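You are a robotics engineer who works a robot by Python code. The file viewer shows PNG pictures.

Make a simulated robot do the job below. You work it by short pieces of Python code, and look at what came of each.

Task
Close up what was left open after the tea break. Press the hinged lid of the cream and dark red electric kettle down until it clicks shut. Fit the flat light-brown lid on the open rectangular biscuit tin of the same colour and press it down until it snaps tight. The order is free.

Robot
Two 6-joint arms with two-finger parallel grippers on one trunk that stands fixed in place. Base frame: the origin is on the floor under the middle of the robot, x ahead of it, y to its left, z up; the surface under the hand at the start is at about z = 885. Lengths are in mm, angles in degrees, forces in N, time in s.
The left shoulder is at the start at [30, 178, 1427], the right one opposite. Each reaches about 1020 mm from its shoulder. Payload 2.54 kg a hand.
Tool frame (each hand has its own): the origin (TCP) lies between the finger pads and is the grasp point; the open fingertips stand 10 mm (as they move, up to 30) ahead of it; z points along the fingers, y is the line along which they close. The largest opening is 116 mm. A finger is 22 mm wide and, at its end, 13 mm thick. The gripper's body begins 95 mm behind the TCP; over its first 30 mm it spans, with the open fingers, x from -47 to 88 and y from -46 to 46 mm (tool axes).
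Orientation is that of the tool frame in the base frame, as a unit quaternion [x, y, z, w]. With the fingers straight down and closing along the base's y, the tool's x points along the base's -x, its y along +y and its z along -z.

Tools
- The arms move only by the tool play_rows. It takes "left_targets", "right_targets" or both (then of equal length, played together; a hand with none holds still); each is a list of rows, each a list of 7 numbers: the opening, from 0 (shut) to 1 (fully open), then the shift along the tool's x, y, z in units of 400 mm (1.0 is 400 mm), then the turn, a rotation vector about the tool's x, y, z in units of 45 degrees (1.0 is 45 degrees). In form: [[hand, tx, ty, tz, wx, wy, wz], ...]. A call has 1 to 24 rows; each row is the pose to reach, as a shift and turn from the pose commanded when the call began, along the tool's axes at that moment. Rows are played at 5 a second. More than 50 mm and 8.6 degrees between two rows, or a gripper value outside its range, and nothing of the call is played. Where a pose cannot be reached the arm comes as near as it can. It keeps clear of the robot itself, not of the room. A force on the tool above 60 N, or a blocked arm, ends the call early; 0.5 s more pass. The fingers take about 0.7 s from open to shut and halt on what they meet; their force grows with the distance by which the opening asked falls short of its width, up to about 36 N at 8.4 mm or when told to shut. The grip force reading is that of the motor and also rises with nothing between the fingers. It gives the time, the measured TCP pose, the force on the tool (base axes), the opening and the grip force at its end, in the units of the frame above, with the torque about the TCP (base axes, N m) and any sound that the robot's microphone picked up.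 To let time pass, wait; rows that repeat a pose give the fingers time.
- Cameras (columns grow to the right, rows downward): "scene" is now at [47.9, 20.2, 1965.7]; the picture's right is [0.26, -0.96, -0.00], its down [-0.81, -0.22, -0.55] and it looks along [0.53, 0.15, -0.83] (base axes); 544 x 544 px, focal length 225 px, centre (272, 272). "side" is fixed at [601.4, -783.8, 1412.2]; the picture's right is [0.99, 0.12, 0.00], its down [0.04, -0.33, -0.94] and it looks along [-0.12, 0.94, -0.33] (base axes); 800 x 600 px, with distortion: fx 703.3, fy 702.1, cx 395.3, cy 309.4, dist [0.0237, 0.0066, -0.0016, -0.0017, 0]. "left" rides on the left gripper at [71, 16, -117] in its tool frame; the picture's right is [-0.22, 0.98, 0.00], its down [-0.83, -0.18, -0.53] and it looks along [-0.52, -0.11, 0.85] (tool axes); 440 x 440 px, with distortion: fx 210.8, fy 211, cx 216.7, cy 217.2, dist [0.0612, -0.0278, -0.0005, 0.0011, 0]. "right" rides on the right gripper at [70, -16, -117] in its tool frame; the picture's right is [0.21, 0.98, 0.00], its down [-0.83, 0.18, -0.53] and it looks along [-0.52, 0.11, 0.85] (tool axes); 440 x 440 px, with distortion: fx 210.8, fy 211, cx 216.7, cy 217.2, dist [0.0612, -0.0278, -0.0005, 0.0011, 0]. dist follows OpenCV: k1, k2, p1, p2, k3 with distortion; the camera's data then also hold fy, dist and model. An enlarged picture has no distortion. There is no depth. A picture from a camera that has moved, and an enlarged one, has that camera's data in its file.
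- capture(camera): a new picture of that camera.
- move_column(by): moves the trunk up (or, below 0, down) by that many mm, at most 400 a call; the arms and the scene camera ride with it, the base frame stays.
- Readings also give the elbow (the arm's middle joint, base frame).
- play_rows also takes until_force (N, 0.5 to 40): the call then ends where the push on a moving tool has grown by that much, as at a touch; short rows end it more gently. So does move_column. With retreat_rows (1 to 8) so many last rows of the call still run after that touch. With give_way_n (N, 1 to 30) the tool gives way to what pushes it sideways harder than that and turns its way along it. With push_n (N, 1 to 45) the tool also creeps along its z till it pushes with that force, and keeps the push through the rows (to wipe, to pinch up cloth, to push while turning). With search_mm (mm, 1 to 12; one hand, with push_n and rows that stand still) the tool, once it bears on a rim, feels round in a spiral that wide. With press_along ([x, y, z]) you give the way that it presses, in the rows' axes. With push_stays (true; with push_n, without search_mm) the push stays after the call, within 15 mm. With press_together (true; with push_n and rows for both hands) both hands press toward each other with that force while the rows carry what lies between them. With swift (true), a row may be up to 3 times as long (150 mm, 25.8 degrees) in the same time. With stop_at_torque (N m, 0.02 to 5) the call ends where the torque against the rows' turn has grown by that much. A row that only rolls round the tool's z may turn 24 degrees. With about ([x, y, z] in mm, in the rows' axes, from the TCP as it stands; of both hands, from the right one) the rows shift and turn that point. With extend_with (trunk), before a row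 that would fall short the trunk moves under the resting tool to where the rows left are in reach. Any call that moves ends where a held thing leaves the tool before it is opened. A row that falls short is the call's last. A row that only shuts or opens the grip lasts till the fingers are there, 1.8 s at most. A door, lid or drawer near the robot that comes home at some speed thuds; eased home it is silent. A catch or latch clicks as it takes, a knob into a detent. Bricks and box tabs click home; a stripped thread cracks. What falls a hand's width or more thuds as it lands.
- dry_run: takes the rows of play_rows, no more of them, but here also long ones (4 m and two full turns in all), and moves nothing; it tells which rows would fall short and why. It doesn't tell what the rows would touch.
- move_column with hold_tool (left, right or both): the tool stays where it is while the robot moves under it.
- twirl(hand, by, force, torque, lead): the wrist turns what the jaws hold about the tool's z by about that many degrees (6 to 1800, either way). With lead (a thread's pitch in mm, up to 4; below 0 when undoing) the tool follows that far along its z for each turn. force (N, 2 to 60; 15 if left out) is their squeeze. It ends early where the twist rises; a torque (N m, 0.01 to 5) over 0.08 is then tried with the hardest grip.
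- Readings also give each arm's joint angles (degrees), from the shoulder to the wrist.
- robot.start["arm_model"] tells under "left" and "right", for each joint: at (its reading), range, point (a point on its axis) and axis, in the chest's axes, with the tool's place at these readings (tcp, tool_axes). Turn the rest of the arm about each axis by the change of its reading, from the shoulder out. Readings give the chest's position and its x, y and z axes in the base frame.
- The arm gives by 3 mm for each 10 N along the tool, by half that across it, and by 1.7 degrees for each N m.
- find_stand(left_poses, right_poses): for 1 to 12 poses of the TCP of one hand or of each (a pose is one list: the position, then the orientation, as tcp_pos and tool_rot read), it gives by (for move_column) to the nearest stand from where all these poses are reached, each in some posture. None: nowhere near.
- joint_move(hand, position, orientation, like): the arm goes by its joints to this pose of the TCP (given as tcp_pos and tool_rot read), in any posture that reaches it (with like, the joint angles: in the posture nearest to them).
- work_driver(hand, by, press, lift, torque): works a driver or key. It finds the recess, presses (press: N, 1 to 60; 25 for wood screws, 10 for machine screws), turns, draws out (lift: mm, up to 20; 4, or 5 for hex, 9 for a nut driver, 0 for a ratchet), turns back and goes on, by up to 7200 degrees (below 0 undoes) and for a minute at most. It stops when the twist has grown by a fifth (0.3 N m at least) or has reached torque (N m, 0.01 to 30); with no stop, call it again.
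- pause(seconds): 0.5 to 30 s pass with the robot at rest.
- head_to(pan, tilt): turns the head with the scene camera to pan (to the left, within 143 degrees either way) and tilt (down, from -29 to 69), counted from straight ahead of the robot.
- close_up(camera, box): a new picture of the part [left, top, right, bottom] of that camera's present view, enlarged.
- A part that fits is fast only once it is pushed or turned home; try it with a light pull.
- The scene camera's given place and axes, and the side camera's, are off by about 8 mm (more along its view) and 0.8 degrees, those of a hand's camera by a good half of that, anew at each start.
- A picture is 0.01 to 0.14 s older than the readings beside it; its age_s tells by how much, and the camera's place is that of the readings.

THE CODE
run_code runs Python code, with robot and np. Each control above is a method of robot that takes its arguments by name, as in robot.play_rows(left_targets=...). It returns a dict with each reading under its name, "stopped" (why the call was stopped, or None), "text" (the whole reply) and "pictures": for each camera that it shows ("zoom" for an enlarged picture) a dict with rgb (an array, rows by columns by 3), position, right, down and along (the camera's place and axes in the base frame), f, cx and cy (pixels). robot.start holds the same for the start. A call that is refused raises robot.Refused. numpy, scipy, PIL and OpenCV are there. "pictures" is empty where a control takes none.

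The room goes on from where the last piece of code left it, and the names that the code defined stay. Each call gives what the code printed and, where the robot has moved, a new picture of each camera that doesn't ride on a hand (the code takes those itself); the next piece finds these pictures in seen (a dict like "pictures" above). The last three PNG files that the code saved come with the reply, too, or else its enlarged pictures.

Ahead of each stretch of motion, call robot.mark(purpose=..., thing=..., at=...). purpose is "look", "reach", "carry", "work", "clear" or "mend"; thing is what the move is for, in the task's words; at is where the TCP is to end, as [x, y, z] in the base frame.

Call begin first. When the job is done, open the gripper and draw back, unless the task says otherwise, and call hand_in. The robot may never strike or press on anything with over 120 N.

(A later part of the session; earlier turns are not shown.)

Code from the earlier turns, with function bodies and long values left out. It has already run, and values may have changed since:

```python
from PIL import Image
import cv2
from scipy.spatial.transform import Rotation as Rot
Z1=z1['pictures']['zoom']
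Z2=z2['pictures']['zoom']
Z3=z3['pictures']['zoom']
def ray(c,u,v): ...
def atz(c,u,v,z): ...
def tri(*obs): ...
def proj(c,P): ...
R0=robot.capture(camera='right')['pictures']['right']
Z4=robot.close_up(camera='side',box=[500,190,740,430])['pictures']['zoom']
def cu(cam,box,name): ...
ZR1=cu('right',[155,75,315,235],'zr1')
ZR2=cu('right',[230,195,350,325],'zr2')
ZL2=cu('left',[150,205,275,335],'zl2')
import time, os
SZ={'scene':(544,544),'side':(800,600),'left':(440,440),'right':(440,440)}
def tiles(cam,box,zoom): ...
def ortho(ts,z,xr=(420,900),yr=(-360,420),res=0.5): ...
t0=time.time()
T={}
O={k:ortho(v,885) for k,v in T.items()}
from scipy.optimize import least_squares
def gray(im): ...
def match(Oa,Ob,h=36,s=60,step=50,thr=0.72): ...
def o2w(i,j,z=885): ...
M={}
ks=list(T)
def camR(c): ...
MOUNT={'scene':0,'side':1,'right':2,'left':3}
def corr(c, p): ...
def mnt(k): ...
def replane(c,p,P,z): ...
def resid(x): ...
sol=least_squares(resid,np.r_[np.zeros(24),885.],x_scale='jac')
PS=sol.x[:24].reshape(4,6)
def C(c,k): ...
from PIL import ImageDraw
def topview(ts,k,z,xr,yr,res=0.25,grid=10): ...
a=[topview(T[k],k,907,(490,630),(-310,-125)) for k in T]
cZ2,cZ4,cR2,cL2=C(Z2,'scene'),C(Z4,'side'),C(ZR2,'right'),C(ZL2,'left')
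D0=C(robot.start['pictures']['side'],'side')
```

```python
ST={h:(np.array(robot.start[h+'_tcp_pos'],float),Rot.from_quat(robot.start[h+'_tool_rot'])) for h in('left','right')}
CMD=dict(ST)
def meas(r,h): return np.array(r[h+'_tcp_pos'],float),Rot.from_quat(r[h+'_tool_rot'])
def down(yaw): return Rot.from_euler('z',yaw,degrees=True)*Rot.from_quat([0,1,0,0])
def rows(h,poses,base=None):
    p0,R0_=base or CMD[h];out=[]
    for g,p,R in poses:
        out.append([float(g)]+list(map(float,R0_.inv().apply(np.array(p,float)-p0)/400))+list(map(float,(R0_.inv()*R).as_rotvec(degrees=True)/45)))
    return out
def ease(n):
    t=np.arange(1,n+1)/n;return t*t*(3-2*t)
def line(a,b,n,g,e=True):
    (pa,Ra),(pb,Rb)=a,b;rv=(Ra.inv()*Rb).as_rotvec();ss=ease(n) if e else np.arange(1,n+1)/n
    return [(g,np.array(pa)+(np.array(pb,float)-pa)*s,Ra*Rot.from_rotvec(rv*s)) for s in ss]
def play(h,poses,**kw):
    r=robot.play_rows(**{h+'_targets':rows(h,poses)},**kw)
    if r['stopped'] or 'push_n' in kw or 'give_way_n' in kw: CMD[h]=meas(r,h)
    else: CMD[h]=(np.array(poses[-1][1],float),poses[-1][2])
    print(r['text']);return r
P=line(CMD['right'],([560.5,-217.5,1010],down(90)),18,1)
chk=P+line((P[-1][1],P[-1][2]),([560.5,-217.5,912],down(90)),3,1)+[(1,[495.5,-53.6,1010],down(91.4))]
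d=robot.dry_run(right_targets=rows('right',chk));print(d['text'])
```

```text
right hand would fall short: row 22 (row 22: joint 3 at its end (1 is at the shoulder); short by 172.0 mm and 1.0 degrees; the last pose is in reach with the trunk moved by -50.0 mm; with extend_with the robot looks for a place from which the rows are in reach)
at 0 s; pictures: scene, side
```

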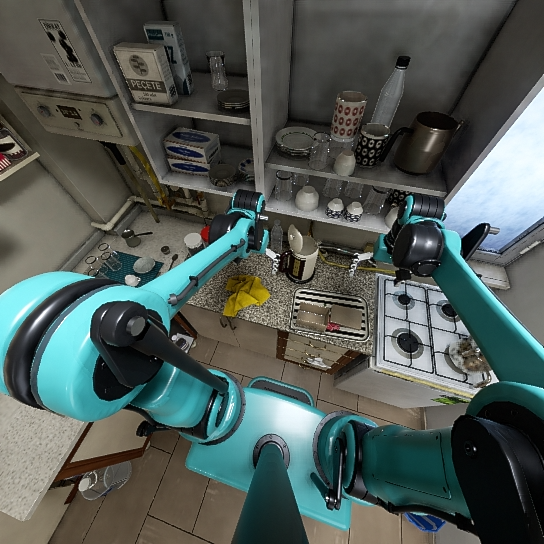

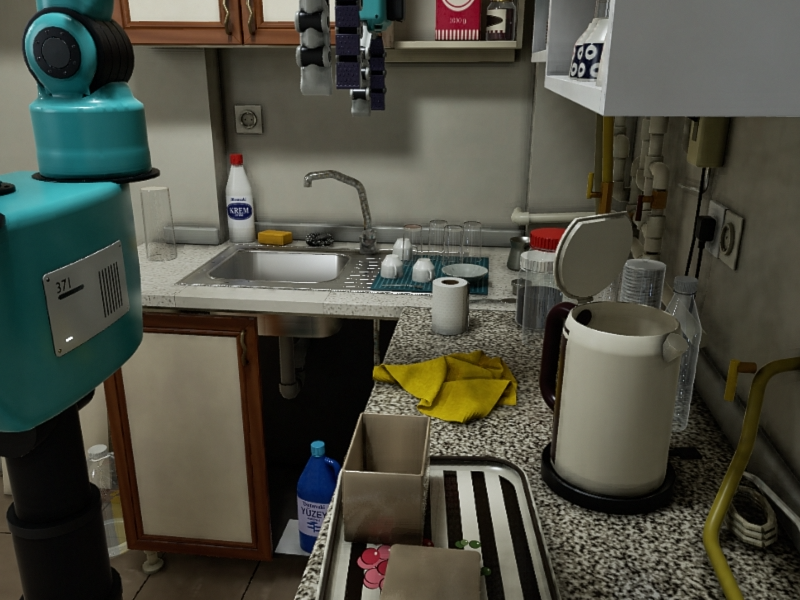

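```python
def pose7(p,R): return list(map(float,p))+list(map(float,R.as_quat()))
def tilt(az,pitch): # fingers pointing to azimuth az, pitch below level
    return Rot.from_euler('z',az,degrees=True)*Rot.from_euler('y',-(90-pitch),degrees=True)*Rot.from_quat([0,1,0,0])
print(tilt(-30,40).as_matrix())
Hh=np.array([731,116,1118.5]);uu=np.array([0.6225,-0.7826,0])
def knob(phi): return Hh+89.2*(uu*np.cos(np.radians(phi))+np.array([0,0,1])*np.sin(np.radians(phi)))
rp=[pose7([560.5,-217.5,z],down(90)) for z in(905,1040)]+[pose7([495.5,-53.6,z],down(91.4)) for z in(975,1080)]
print(robot.find_stand(right_poses=rp)['text'])
for az in(-10,-30,-45):
    lp=[]
    for phi,pt in((110,25),(98,25),(60,33),(15,42)):
        R=tilt(az,pt);lp.append(pose7(knob(phi)-R.apply([0,0,30]),R))
    print(az,robot.find_stand(left_poses=lp)['text'])
    print(az,robot.find_stand(left_poses=lp,right_poses=rp)['text'])
```

```text
[[-0.56  0.5   0.66]
 [ 0.32  0.87 -0.38]
 [-0.77  0.   -0.64]]
by: -100.0
-10 by: -100.0
-10 by: -100.0
-30 by: 0.0
-30 by: -100.0
-45 by: 0.0
-45 by: -100.0
at 0 s; pictures: scene, side
```

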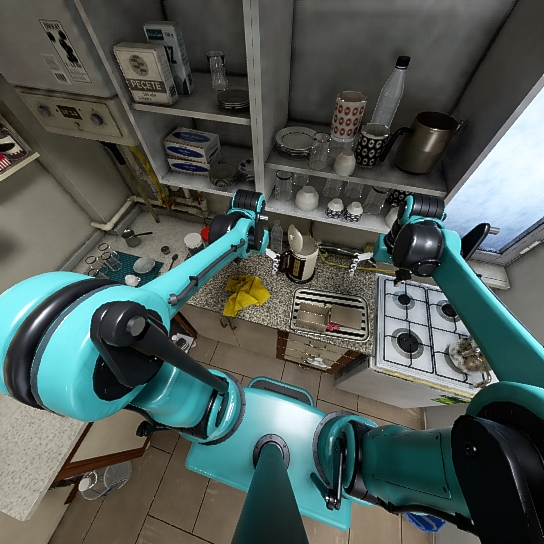

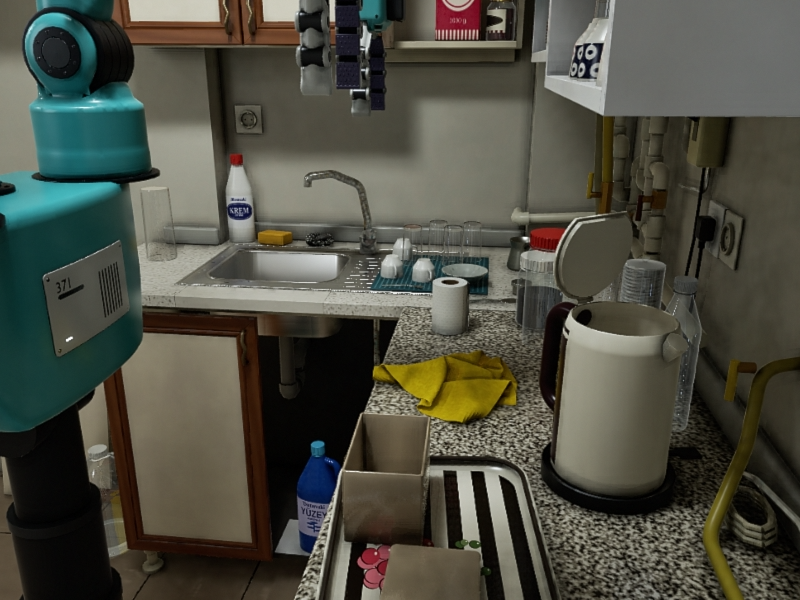

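```python
lp=[]
for phi,pt in((110,25),(98,25),(60,33),(15,42)):
    R=tilt(-30,pt);lp.append(pose7(knob(phi)-R.apply([0,0,30]),R))
def sh(ps,dz): return [p[:2]+[p[2]+dz]+p[3:] for p in ps]
ok={dz:robot.find_stand(left_poses=sh(lp,dz),right_poses=sh(rp,dz))['by'] for dz in(100,140,180)};print(ok)
if ok[140]==0:
    robot.mark(purpose='reach',thing='flat light-brown lid of the biscuit tin',at=[560.5,-217.5,1010])
    r=robot.move_column(by=-140);print(r['text'])
    for h in CMD: CMD[h]=meas(r,h)
    P=line(CMD['right'],([560.5,-217.5,1010],down(90)),17,1)
    d=robot.dry_run(right_targets=rows('right',P+[(1,[560.5,-217.5,905],down(90)),(1,[560.5,-217.5,1030],down(90)),(1,[495.5,-53.6,1030],down(91.4)),(1,[495.5,-53.6,975],down(91.4))]));print(d['text'])
    if 'fall short' not in d['text'] or 'no row' in d['text']:
        r=play('right',P)
        R1=robot.capture(camera='right')['pictures']['right'];Image.fromarray(R1['rgb']).resize((880,880),Image.LANCZOS).save('r1.png')
```

```text
{100: 0.0, 140: 0.0, 180: 0.0}
time: 2.4
left_tcp_pos: [435.0, 187.5, 1221.7]
left_tool_rot: [0.0, 1.0, -0.001, -0.001]
left_wrist_force: [0.4, 0.6, -0.6]
left_torque: [0.01, 0.01, -0.03]
left_width: 116.1
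left_gripper_force: 0.2
left_joint angles: [1.3, 3.9, 0.0, 121.6, 0.0, 90.0, -1.3]
left_elbow: [54.8, 179.5, 1640.8]
right_tcp_pos: [464.9, -173.7, 1264.1]
right_tool_rot: [0.0, 1.0, 0.0, 0.0]
right_wrist_force: [-0.3, 0.0, -0.7]
right_torque: [0.01, 0.01, 0.02]
right_width: 116.0
right_gripper_force: 0.1
right_joint angles: [-0.5, 5.2, 0.0, 113.2, 0.0, 90.0, 0.5]
right_elbow: [63.6, -176.9, 1641.2]
trunk travel left (down, up): [-335.0, 205.0]
chest position: [3.7, 0.2, 1285.7]
chest axes: [[1.0, 0.0, -0.0021], [0.0, 1.0, -0.0001], [0.0021, 0.0001, 1.0]]
head pan, tilt: [15.3, 56.5]
every row is in reach
time: 6.9
left_tcp_pos: [435.2, 187.3, 1221.3]
left_tool_rot: [0.0, 1.0, -0.001, -0.001]
left_wrist_force: [-0.5, -0.4, 1.1]
left_torque: [0.01, 0.04, 0.01]
left_width: 116.1
left_gripper_force: 0.3
left_joint angles: [1.3, 3.8, 0.0, 121.6, 0.0, 89.9, -1.3]
left_elbow: [53.0, 176.1, 1640.6]
right_tcp_pos: [560.1, -217.8, 1009.8]
right_tool_rot: [-0.707, 0.707, 0.001, -0.001]
right_wrist_force: [0.3, 0.2, -0.1]
right_torque: [0.01, 0.01, -0.04]
right_width: 116.0
right_gripper_force: 0.1
right_joint angles: [4.3, 45.8, 0.0, 147.6, 0.1, 89.9, -94.3]
right_elbow: [285.9, -199.0, 1534.9]
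right joints allow a turn about the tool's z of: [260.0, -70.0]
trunk travel left (down, up): [-335.0, 205.0]
chest position: [4.8, 0.5, 1285.6]
chest axes: [[1.0, 0.0, -0.0028], [0.0, 1.0, 0.0001], [0.0028, -0.0001, 1.0]]
head pan, tilt: [15.3, 56.5]
at 7 s; pictures: scene, side, r1.png
```

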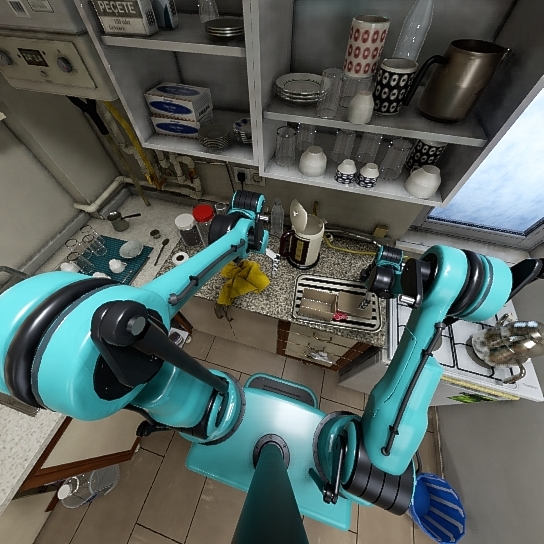

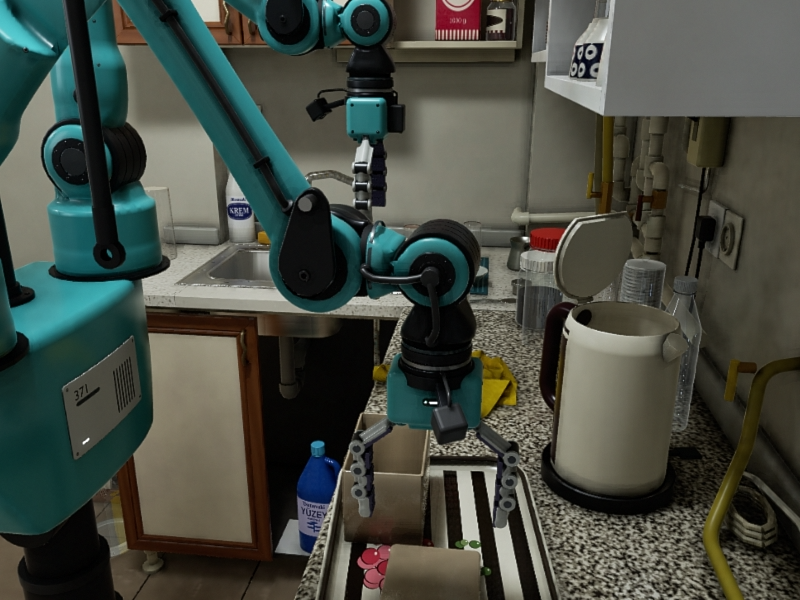

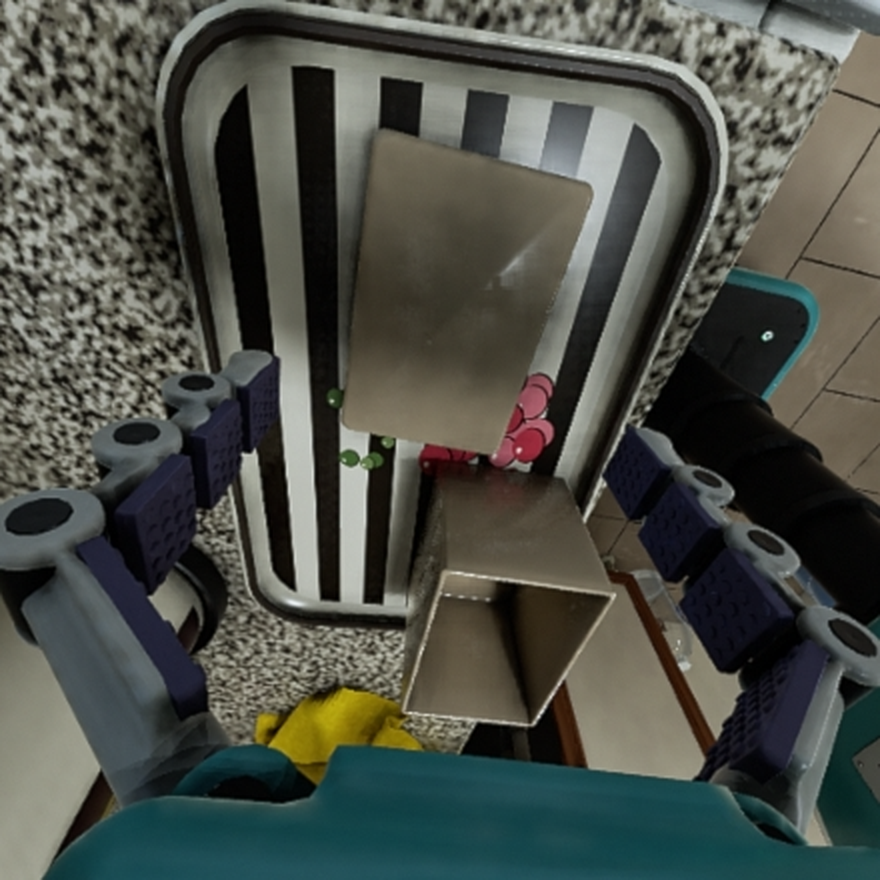

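```python
T['right1']=tiles('right',[0,0,440,380],2)
T['left1']=tiles('left',[0,60,330,290],3)
T['scene1']=tiles('scene',[190,225,395,345],5)
def reortho(k,z): return ortho([C(t,k) for t in T[k]],z)
OC={k:reortho(k,887) for k in T}
def intray(P):
    return (P[:,0]>420)&(P[:,0]<725)&(P[:,1]<75)&(P[:,1]>-365)
OBS=[]
def addpairs(pairs):
    for a,b in pairs:
        m=match(OC[a],OC[b],h=30,s=24,step=36,thr=0.62)
        if not len(m): continue
        A=o2w(m[:,0],m[:,1],887);B=o2w(m[:,2],m[:,3],887);keep=~intray(A)
        A,B=A[keep],B[keep]
        if not len(A): continue
        ca,cb=C(T[a][0],a),C(T[b][0],b)
        va=np.linalg.solve(camR(ca),(A-ca['position']).T).T;vb=np.linalg.solve(camR(cb),(B-cb['position']).T).T
        OBS.append((a,b,va,vb));print(a,b,len(A),np.median(B-A,0)[:2])
ks=list(T)
addpairs([(a,b) for i,a in enumerate(ks) for b in ks[i+1:] if 'right' in a+b or (a[:4]==b[:4]) or (a,b) in(('scene','side'),('side','left0'),('side','left1'))])
def fit():
    ks=list(T);n=len(ks)
    def cam(x,k):
        c=corr(T[k][0],x[:24].reshape(4,6)[mnt(k)]);return corr(c,x[25:].reshape(n,6)[ks.index(k)])
    def res(x):
        cs={k:cam(x,k) for k in ks};z=x[24];r=[]
        for a,b,va,vb in OBS:
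            o=[]
            for k,v in((a,va),(b,vb)):
                d=v@camR(cs[k]).T;o.append(cs[k]['position']+d*((z-cs[k]['position'][2])/d[:,2:3]))
            r.append(((o[0]-o[1])[:,:2]/0.4).ravel())
        r=np.concatenate(r);r=np.sign(r)*np.sqrt(2*np.log1p(r*r/2))
        sig=np.array([[.5]*3+[5,5,8]]*2+[[.3]*3+[3,3,4]]*2)
        return np.r_[r,(x[:24].reshape(4,6)/sig).ravel(),(z-885)/1.5,(x[25:].reshape(n,6)/np.array([.06]*3+[.4]*3)).ravel()]
    s=least_squares(res,np.r_[PS.ravel(),887,np.zeros(6*n)],x_scale='jac',max_nfev=30)
    return s.x[:24].reshape(4,6),s.x[24],dict(zip(ks,s.x[25:].reshape(n,6))),s
PS2,ZC,PV,s=fit();print(PS2,ZC);print(PV);print(np.median(abs(s.fun[:-70]))*0.4)
```

```text
scene side 164 [-0.05  0.22]
scene right0 302 [-0.02  0.05]
scene right1 150 [-3.5  -0.73]
scene scene1 259 [-0.69 -0.02]
side right0 164 [ 0.05 -0.18]
side left0 146 [ 0.05 -0.29]
side right1 126 [-3.33 -1.06]
side left1 139 [-0.05 -0.59]
right0 left0 230 [ 0.01 -0.09]
right0 right1 147 [-3.5  -0.78]
right0 left1 215 [-0.07 -0.42]
right0 scene1 244 [-0.7  -0.06]
left0 right1 125 [-3.4  -0.78]
left0 left1 327 [-0.22 -0.46]
right1 left1 114 [3.3  0.41]
right1 scene1 115 [2.7  0.69]
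[[ -0.15  -0.23  -0.58  -1.81   4.19  -0.33]
 [  0.08  -0.35  -0.21  -4.47  -0.55 -12.61]
 [ -0.02  -0.03  -0.05  -5.71  -2.46   1.52]
 [ -0.04  -0.31   0.31   5.87  -4.57  -4.32]] 885.6166558319192
{'scene': array([-0.  ,  0.  , -0.01, -0.05,  0.09,  0.14]), 'side': array([ 0.  , -0.01, -0.  , -0.03, -0.  , -0.03]), 'right0': array([-0.06, -0.01,  0.01, -0.05, -0.02,  0.11]), 'left0': array([-0.  ,  0.02, -0.01, -0.41,  0.15,  0.52]), 'right1': array([ 0.06,  0.01, -0.01, -0.05, -0.02, -0.1 ]), 'left1': array([ 0.  , -0.03,  0.02,  0.51, -0.23, -0.56]), 'scene1': array([-0.  , -0.  , -0.  ,  0.04, -0.07, -0.15])}
0.028292884768078397
at 7 s; pictures: 064_zoom.png, 065_zoom.png, 066_zoom.png
```

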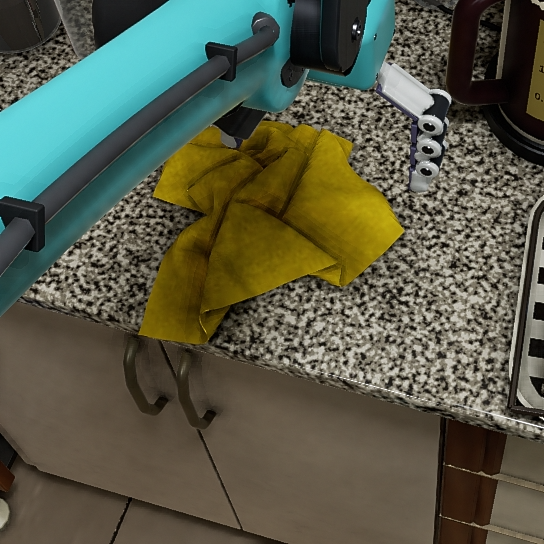

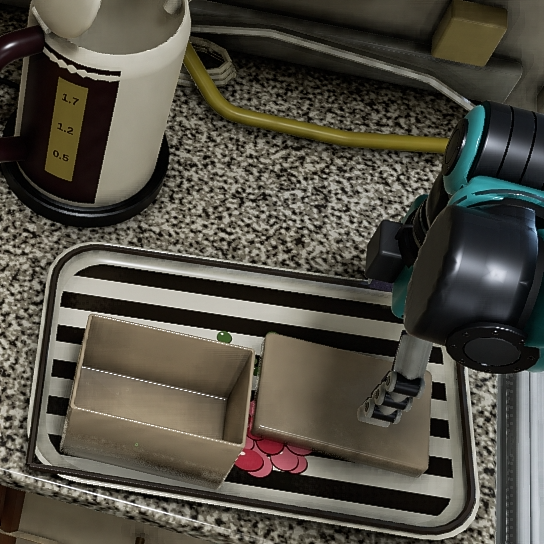

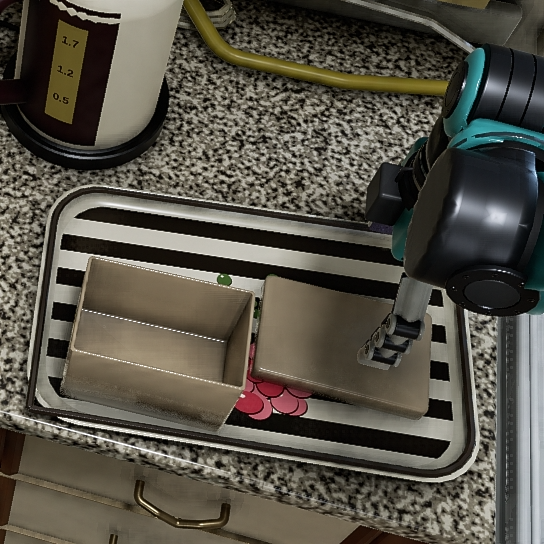

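```python
PS=PS2
def C(c,k):
    c=corr(c,PS[mnt(k)]);return corr(c,PV[k]) if k in PV else c
def rect(im,xr,yr,res,cx,cy,w,l,yaw,col=(255,0,0)):
    im=Image.fromarray(im);d=ImageDraw.Draw(im);R=Rot.from_euler('z',yaw,degrees=True)
    pts=[R.apply([a*w/2,b*l/2,0])[:2]+[cx,cy] for a,b in((1,1),(1,-1),(-1,-1),(-1,1),(1,1))]
    d.line([((yr[1]-p[1])/res,(xr[1]-p[0])/res) for p in pts],fill=col);return np.array(im)
a=[rect(topview(T[k],k,987,(430,570),(-145,40)),(430,570),(-145,40),.25,492.5,-53.6,90,140,1.4) for k in('scene1','side','right1','left1')]
Image.fromarray(np.vstack([np.hstack(a[:2]),np.hstack(a[2:])])).save('tin.png')
a=[rect(topview(T[k],k,908,(490,630),(-310,-125)),(490,630),(-310,-125),.25,557.5,-217.5,99.5,149,0) for k in('right0','side','right1','left1')]
Image.fromarray(np.vstack([np.hstack(a[:2]),np.hstack(a[2:])])).save('lid.png')
ZS=robot.close_up(camera='side',box=[330,400,560,572])['pictures']['zoom']
p,R=meas(r,'right');im=Image.fromarray(ZS['rgb']);d=ImageDraw.Draw(im)
for sy in(-1,1):
    for sx in(-1,1):
        q=proj(C(ZS,'side'),p+R.apply([[sx*11,sy*58,-20],[sx*11,sy*58,10],[sx*11,sy*71,10]]));d.line([tuple(x) for x in q],fill=(255,0,0))
im.save('fing.png')
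```

```text
at 7 s; pictures: tin.png, lid.png, fing.png
```

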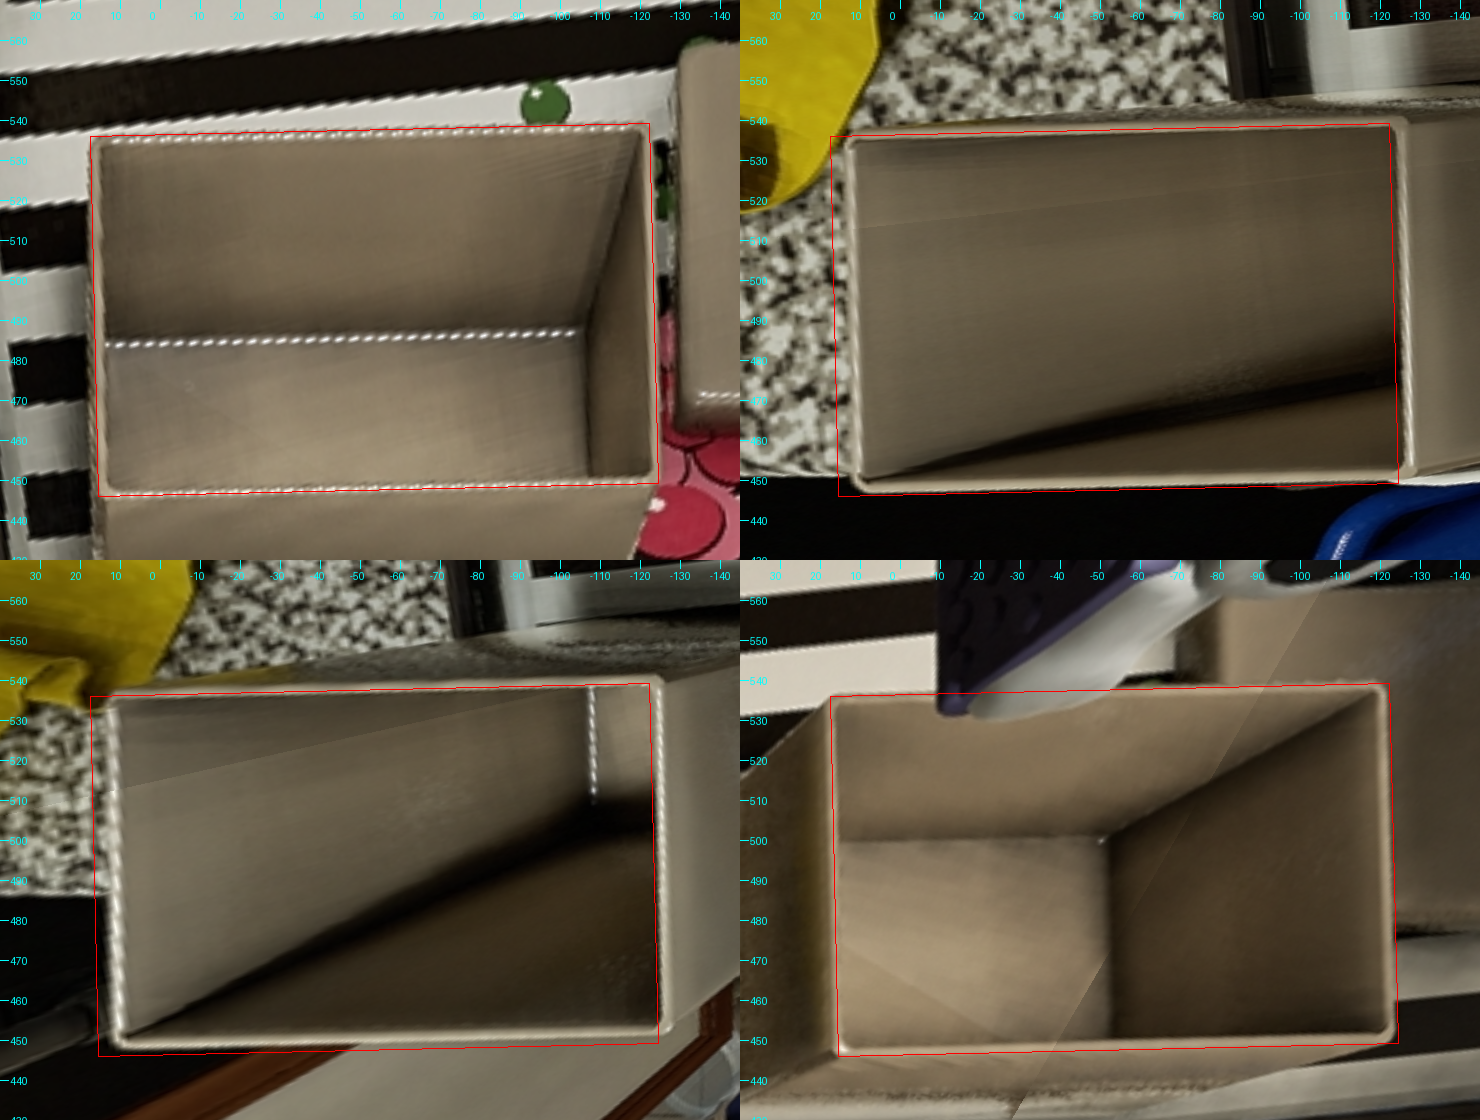

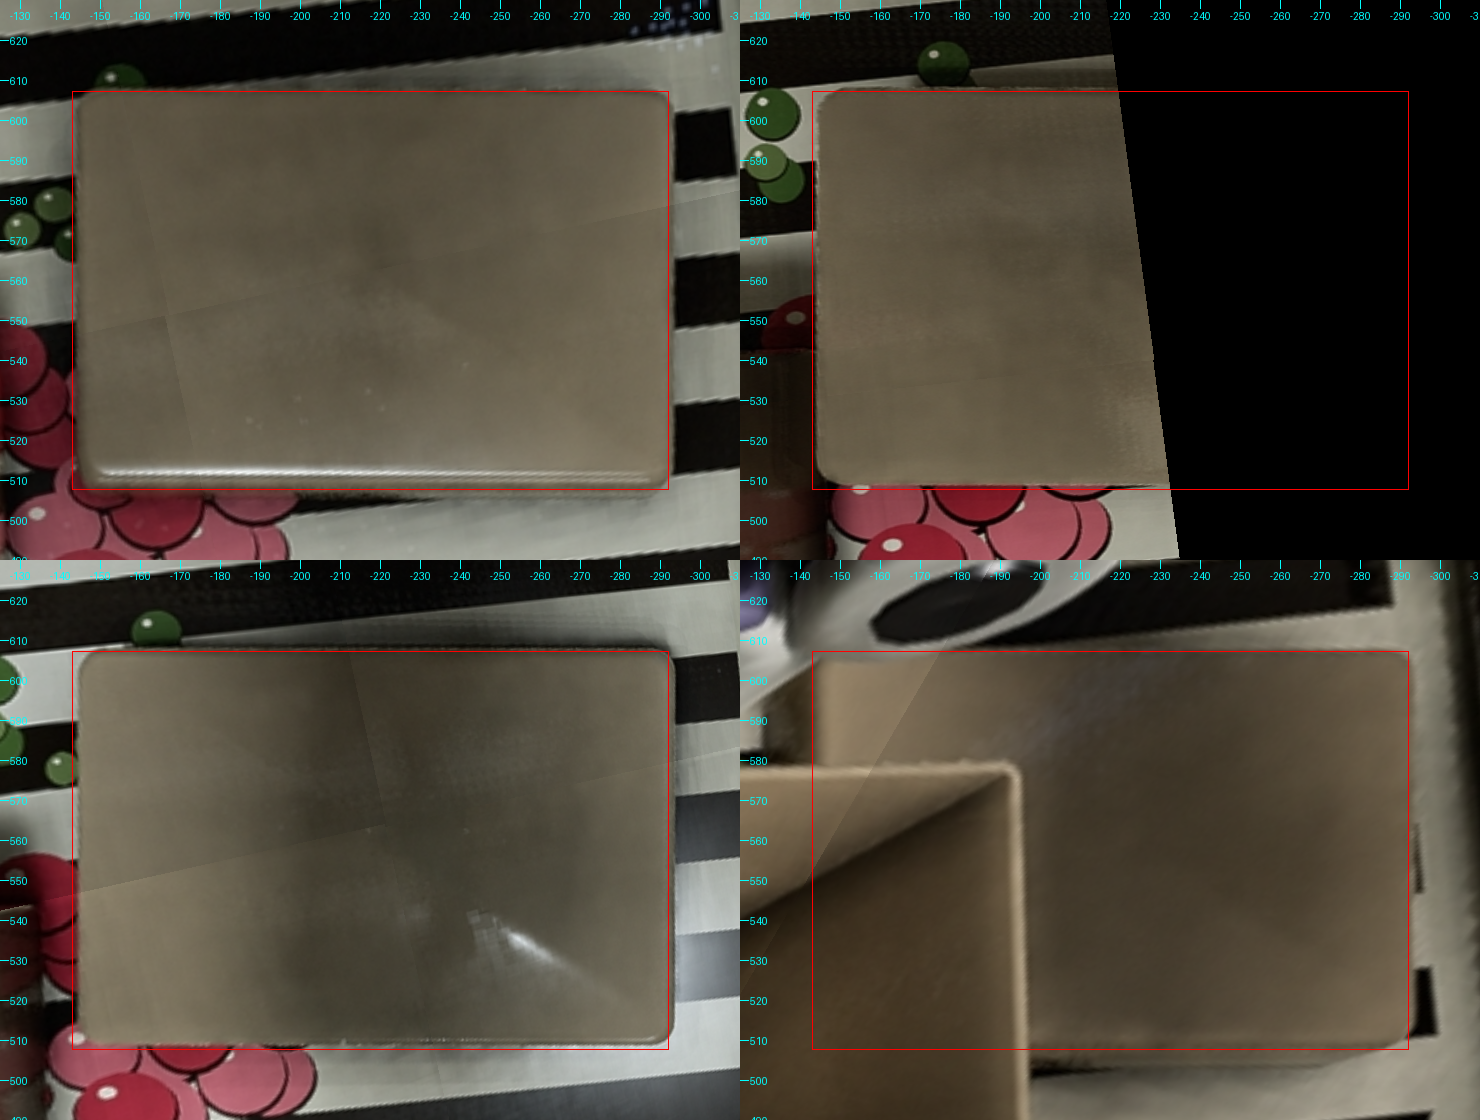

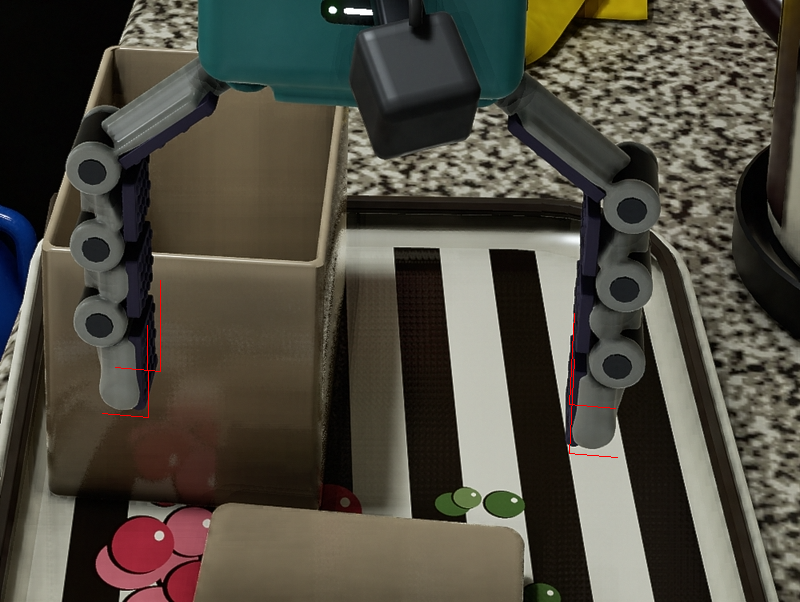

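```python
robot.mark(purpose='reach',thing='flat light-brown lid of the biscuit tin',at=[558.8,-218.8,910])
G=([558.8,-218.8,910],down(90))
P=line(CMD['right'],G,7,1)+[(0.72,*G)]*3
r=play('right',P)
R2=robot.capture(camera='right')['pictures']['right'];Image.fromarray(R2['rgb']).resize((880,880),Image.LANCZOS).save('r2.png')
ZS=cu('side',[340,440,553,600],'zs')
ZT=cu('scene',[320,270,400,350],'zt')
```

```text
time: 9.6
left_tcp_pos: [435.2, 187.3, 1221.3]
left_tool_rot: [0.0, 1.0, -0.001, -0.001]
left_wrist_force: [-0.1, 0.5, 0.6]
left_mean force: [0.2, -0.18, 0.09]
left_torque: [0.01, -0.03, -0.01]
left_width: 116.1
left_gripper_force: 0.0
left_joint angles: [1.3, 3.8, 0.0, 121.6, 0.0, 89.9, -1.3]
left_elbow: [53.0, 176.1, 1640.6]
right_tcp_pos: [557.5, -219.5, 910.8]
right_tool_rot: [-0.707, 0.707, 0.001, -0.001]
right_wrist_force: [-0.2, 0.3, 0.0]
right_mean force: [0.24, -0.46, 0.59]
right_torque: [-0.02, 0.03, 0.01]
right_width: 99.4
right_gripper_force: 35.6
right_joint angles: [4.4, 60.5, 0.0, 158.6, 0.1, 90.0, -94.4]
right_elbow: [336.1, -206.7, 1461.7]
right joints allow a turn about the tool's z of: [260.0, -70.0]
trunk travel left (down, up): [-335.0, 205.0]
chest position: [4.9, 0.5, 1285.6]
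chest axes: [[1.0, 0.0, -0.0029], [0.0, 1.0, 0.0001], [0.0029, -0.0001, 1.0]]
head pan, tilt: [15.3, 56.5]
zs (602, 800, 3)
zt (544, 544, 3)
at 10 s; pictures: scene, side, r2.png, zs.png, zt.png
```

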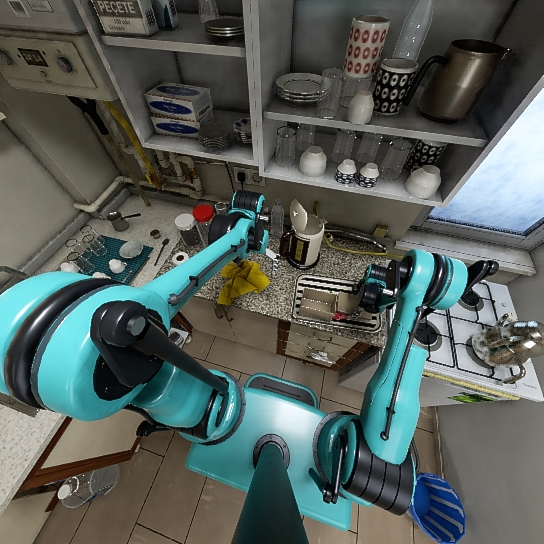

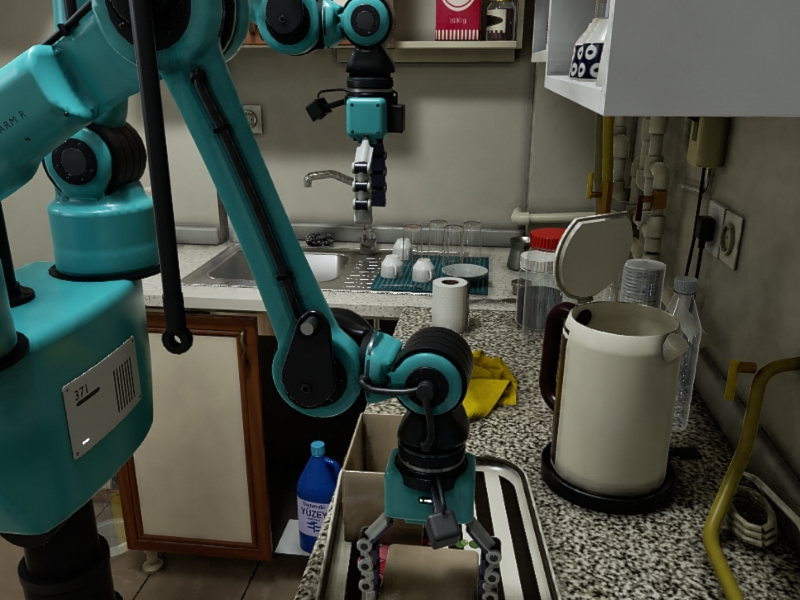

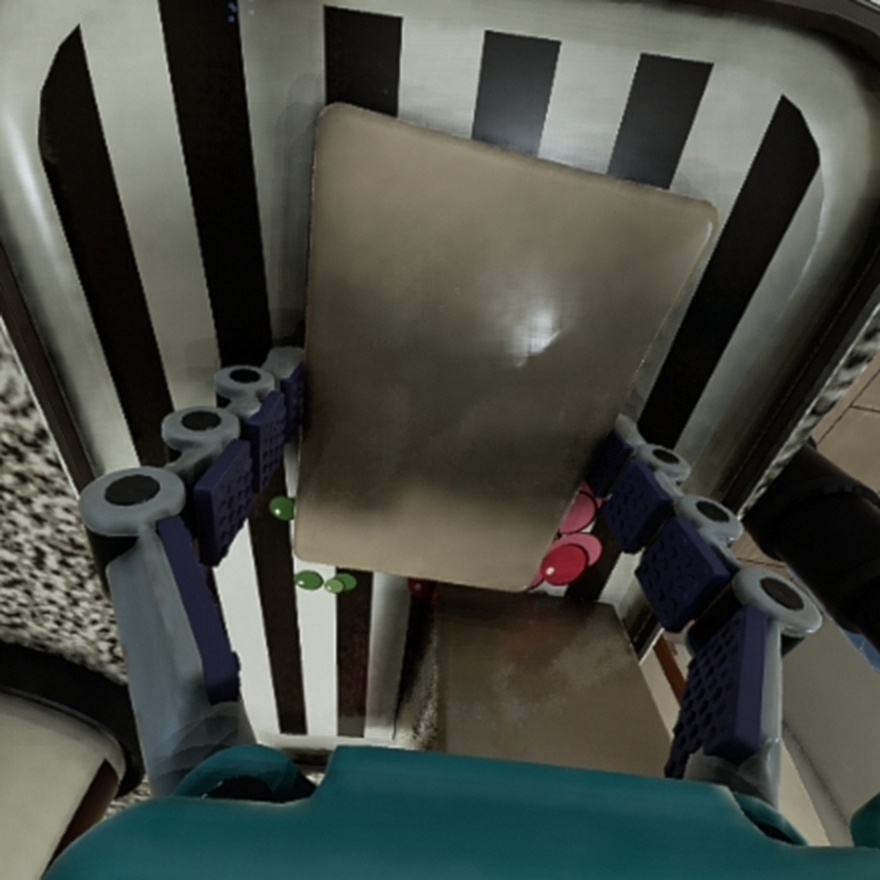

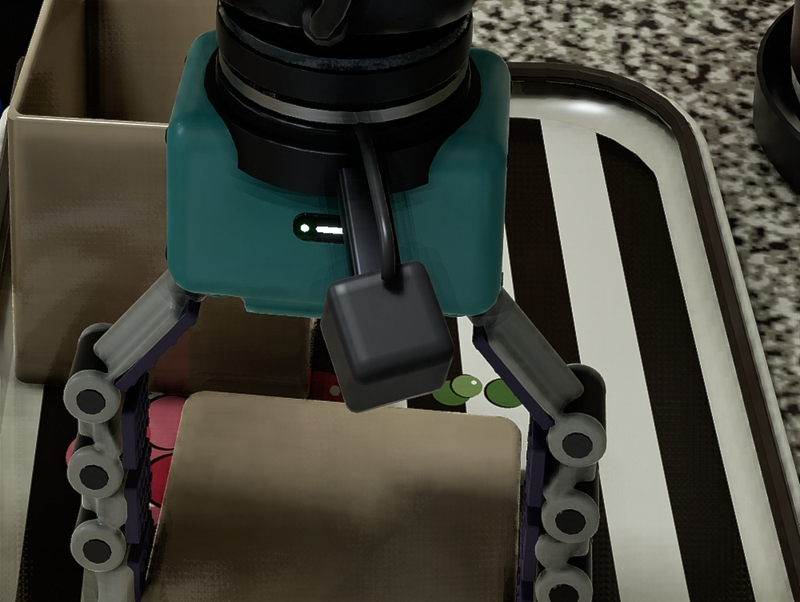

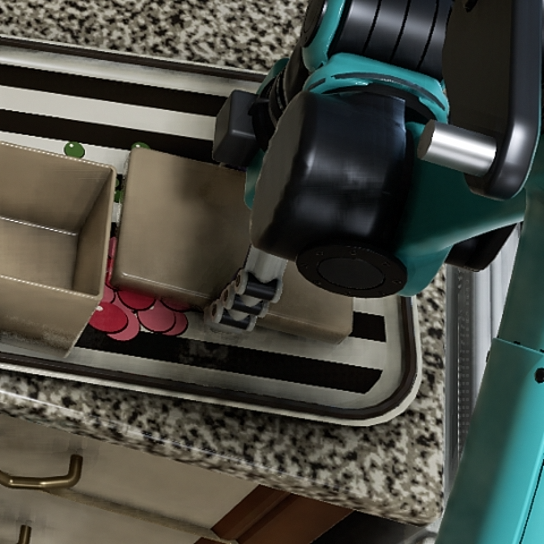

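```python
from scipy.interpolate import CubicSpline, PchipInterpolator
def curve(pts,Ra,Rb,n,g,rs=(0,1)):
    pts=np.array(pts,float);s=np.r_[0,np.cumsum(np.linalg.norm(np.diff(pts,axis=0),axis=1))];s/=s[-1]
    f=PchipInterpolator(s,pts);rv=(Ra.inv()*Rb).as_rotvec();gs=np.broadcast_to(g,(n,))
    return [(gs[i],f(t),Ra*Rot.from_rotvec(rv*np.clip((t-rs[0])/(rs[1]-rs[0]),0,1))) for i,t in enumerate(ease(n))]
tgt=[493.6,-54.5,1018]
P=curve([CMD['right'][0],[557,-219,975],[548,-210,1025],[522,-140,1046],[498,-68,1036],tgt],CMD['right'][1],down(91.4),14,0.72,(0.3,1))
print(np.array([p[1] for p in P]))
robot.mark(purpose='carry',thing='flat light-brown lid of the biscuit tin',at=tgt)
r=play('right',P)
R3=robot.capture(camera='right')['pictures']['right'];Image.fromarray(R3['rgb']).resize((880,880),Image.LANCZOS).save('r3.png')
ZS=cu('side',[300,370,480,505],'zs')
ZL=cu('left',[60,130,190,260],'zl')
```

```text
[[ 558.79 -218.84  914.35]
 [ 558.67 -218.92  926.47]
 [ 558.23 -218.98  944.93]
 [ 557.32 -219.    968.3 ]
 [ 554.59 -217.22  997.68]
 [ 548.23 -210.29 1024.52]
 [ 539.04 -189.88 1037.03]
 [ 527.58 -156.37 1044.83]
 [ 517.38 -126.64 1045.66]
 [ 508.1   -98.85 1043.05]
 [ 500.95  -77.02 1038.8 ]
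 [ 496.56  -63.61 1032.75]
 [ 494.32  -56.72 1022.13]
 [ 493.6   -54.5  1018.  ]]
time: 13.0
left_tcp_pos: [435.0, 188.0, 1221.2]
left_tool_rot: [0.0, 1.0, -0.001, -0.001]
left_wrist_force: [-0.3, 0.4, -0.4]
left_torque: [-0.01, -0.01, -0.01]
left_width: 116.1
left_gripper_force: 0.0
left_joint angles: [1.3, 3.8, 0.0, 121.6, 0.0, 90.0, -1.3]
left_elbow: [51.8, 181.2, 1643.0]
right_tcp_pos: [492.4, -55.2, 1019.4]
right_tool_rot: [0.716, -0.698, 0.0, 0.002]
right_wrist_force: [-0.3, 0.2, -0.1]
right_torque: [0.01, 0.01, -0.01]
right_width: 99.4
right_gripper_force: 35.4
right_joint angles: [-15.0, 40.1, 0.0, 153.0, -0.2, 90.0, -76.5]
right_elbow: [246.7, -118.7, 1558.5]
right joints allow a turn about the tool's z of: [240.0, -90.0]
trunk travel left (down, up): [-335.0, 205.0]
chest position: [3.5, 0.0, 1285.6]
chest axes: [[1.0, 0.0, -0.0025], [0.0, 1.0, -0.0004], [0.0025, 0.0004, 1.0]]
head pan, tilt: [15.2, 56.5]
zs (602, 800, 3)
zl (440, 440, 3)
at 13 s; pictures: scene, side, r3.png, zs.png, zl.png
```

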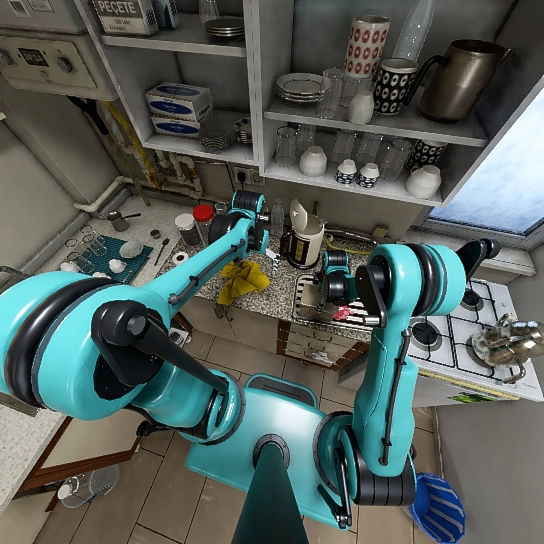

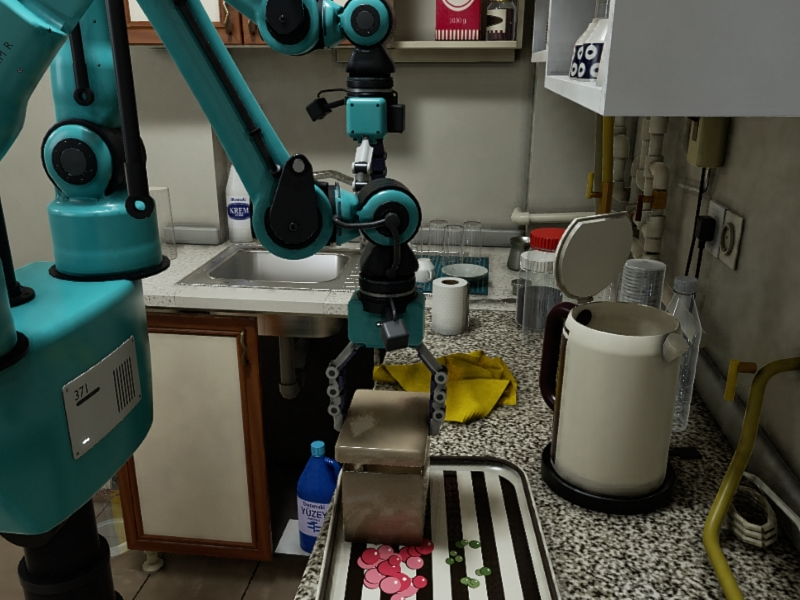

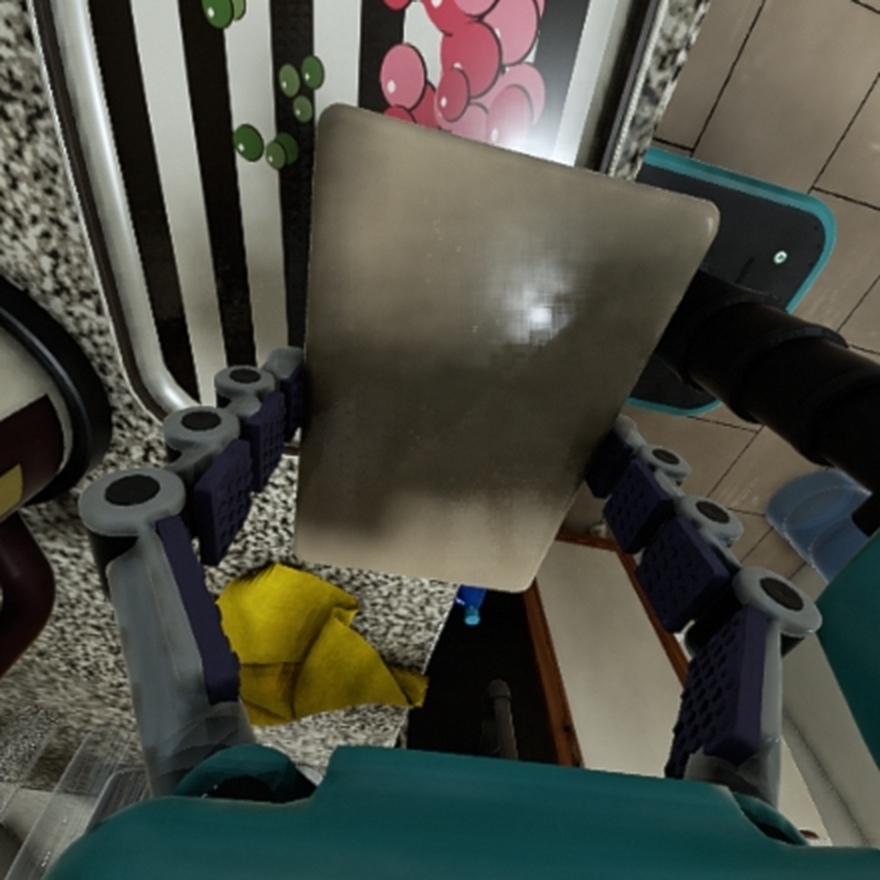

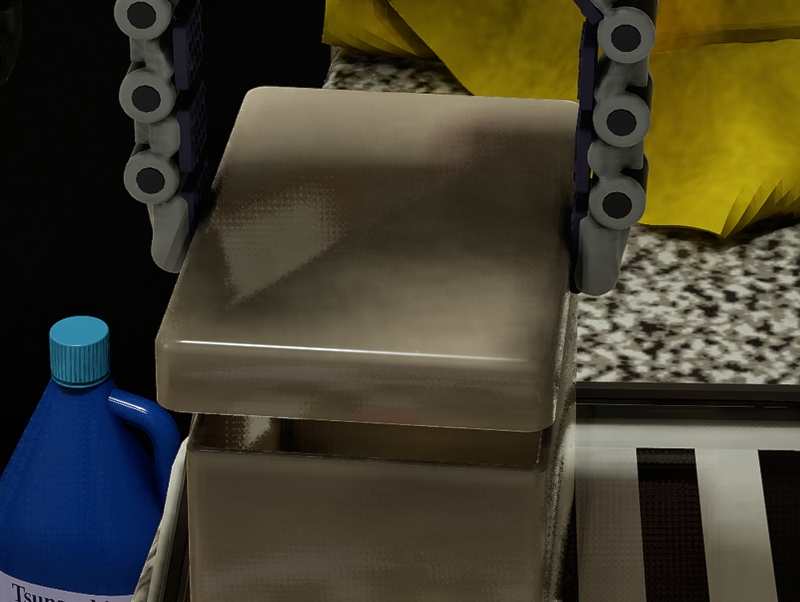

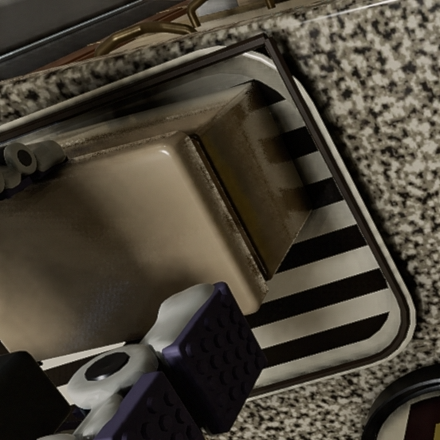

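```python
def box(cx,cy,w,l,yaw,z,rad=4):
    R=Rot.from_euler('z',yaw,degrees=True);pts=[]
    for (a,b),a0 in zip(((1,1),(-1,1),(-1,-1),(1,-1)),(0,90,180,270)):
        for t in np.radians(np.linspace(a0,a0+90,6)): pts.append([a*(w/2-rad)+rad*np.cos(t),b*(l/2-rad)+rad*np.sin(t),0])
    pts.append(pts[0]);return R.apply(pts)+[cx,cy,z]
def overlay(c,k,items,name,sc=2):
    im=Image.fromarray(c['rgb']);im=im.resize((im.width*sc,im.height*sc),Image.LANCZOS);d=ImageDraw.Draw(im)
    for P_,col in items: d.line([tuple((q+0.5)*sc-0.5) for q in proj(C(c,k),P_)],fill=col)
    im.save(name+'.png');return im
p,R=meas(r,'right')
it=[(box(493.6,-54,90,140,1.4,984.3,3),(255,0,0)),(box(p[0],p[1]+0.7,99.5,149,1.4,p[2]-20.8,6),(0,255,0)),(box(p[0],p[1]+0.7,99.5,149,1.4,p[2]-5,6),(0,255,255))]
overlay(ZS,'side',it,'o1');overlay(ZL,'left1',it,'o2',3)
T3=tiles('right',[130,30,380,310],2)
xr,yr=(425,565),(-145,40)
a=rect(topview(T3,'right',p[2]-5,xr,yr,.2),xr,yr,.2,p[0],p[1]+0.7,99.5,149,1.4);Image.fromarray(a).save('o3.png')
```

```text
at 13 s; pictures: o1.png, o2.png, o3.png
```

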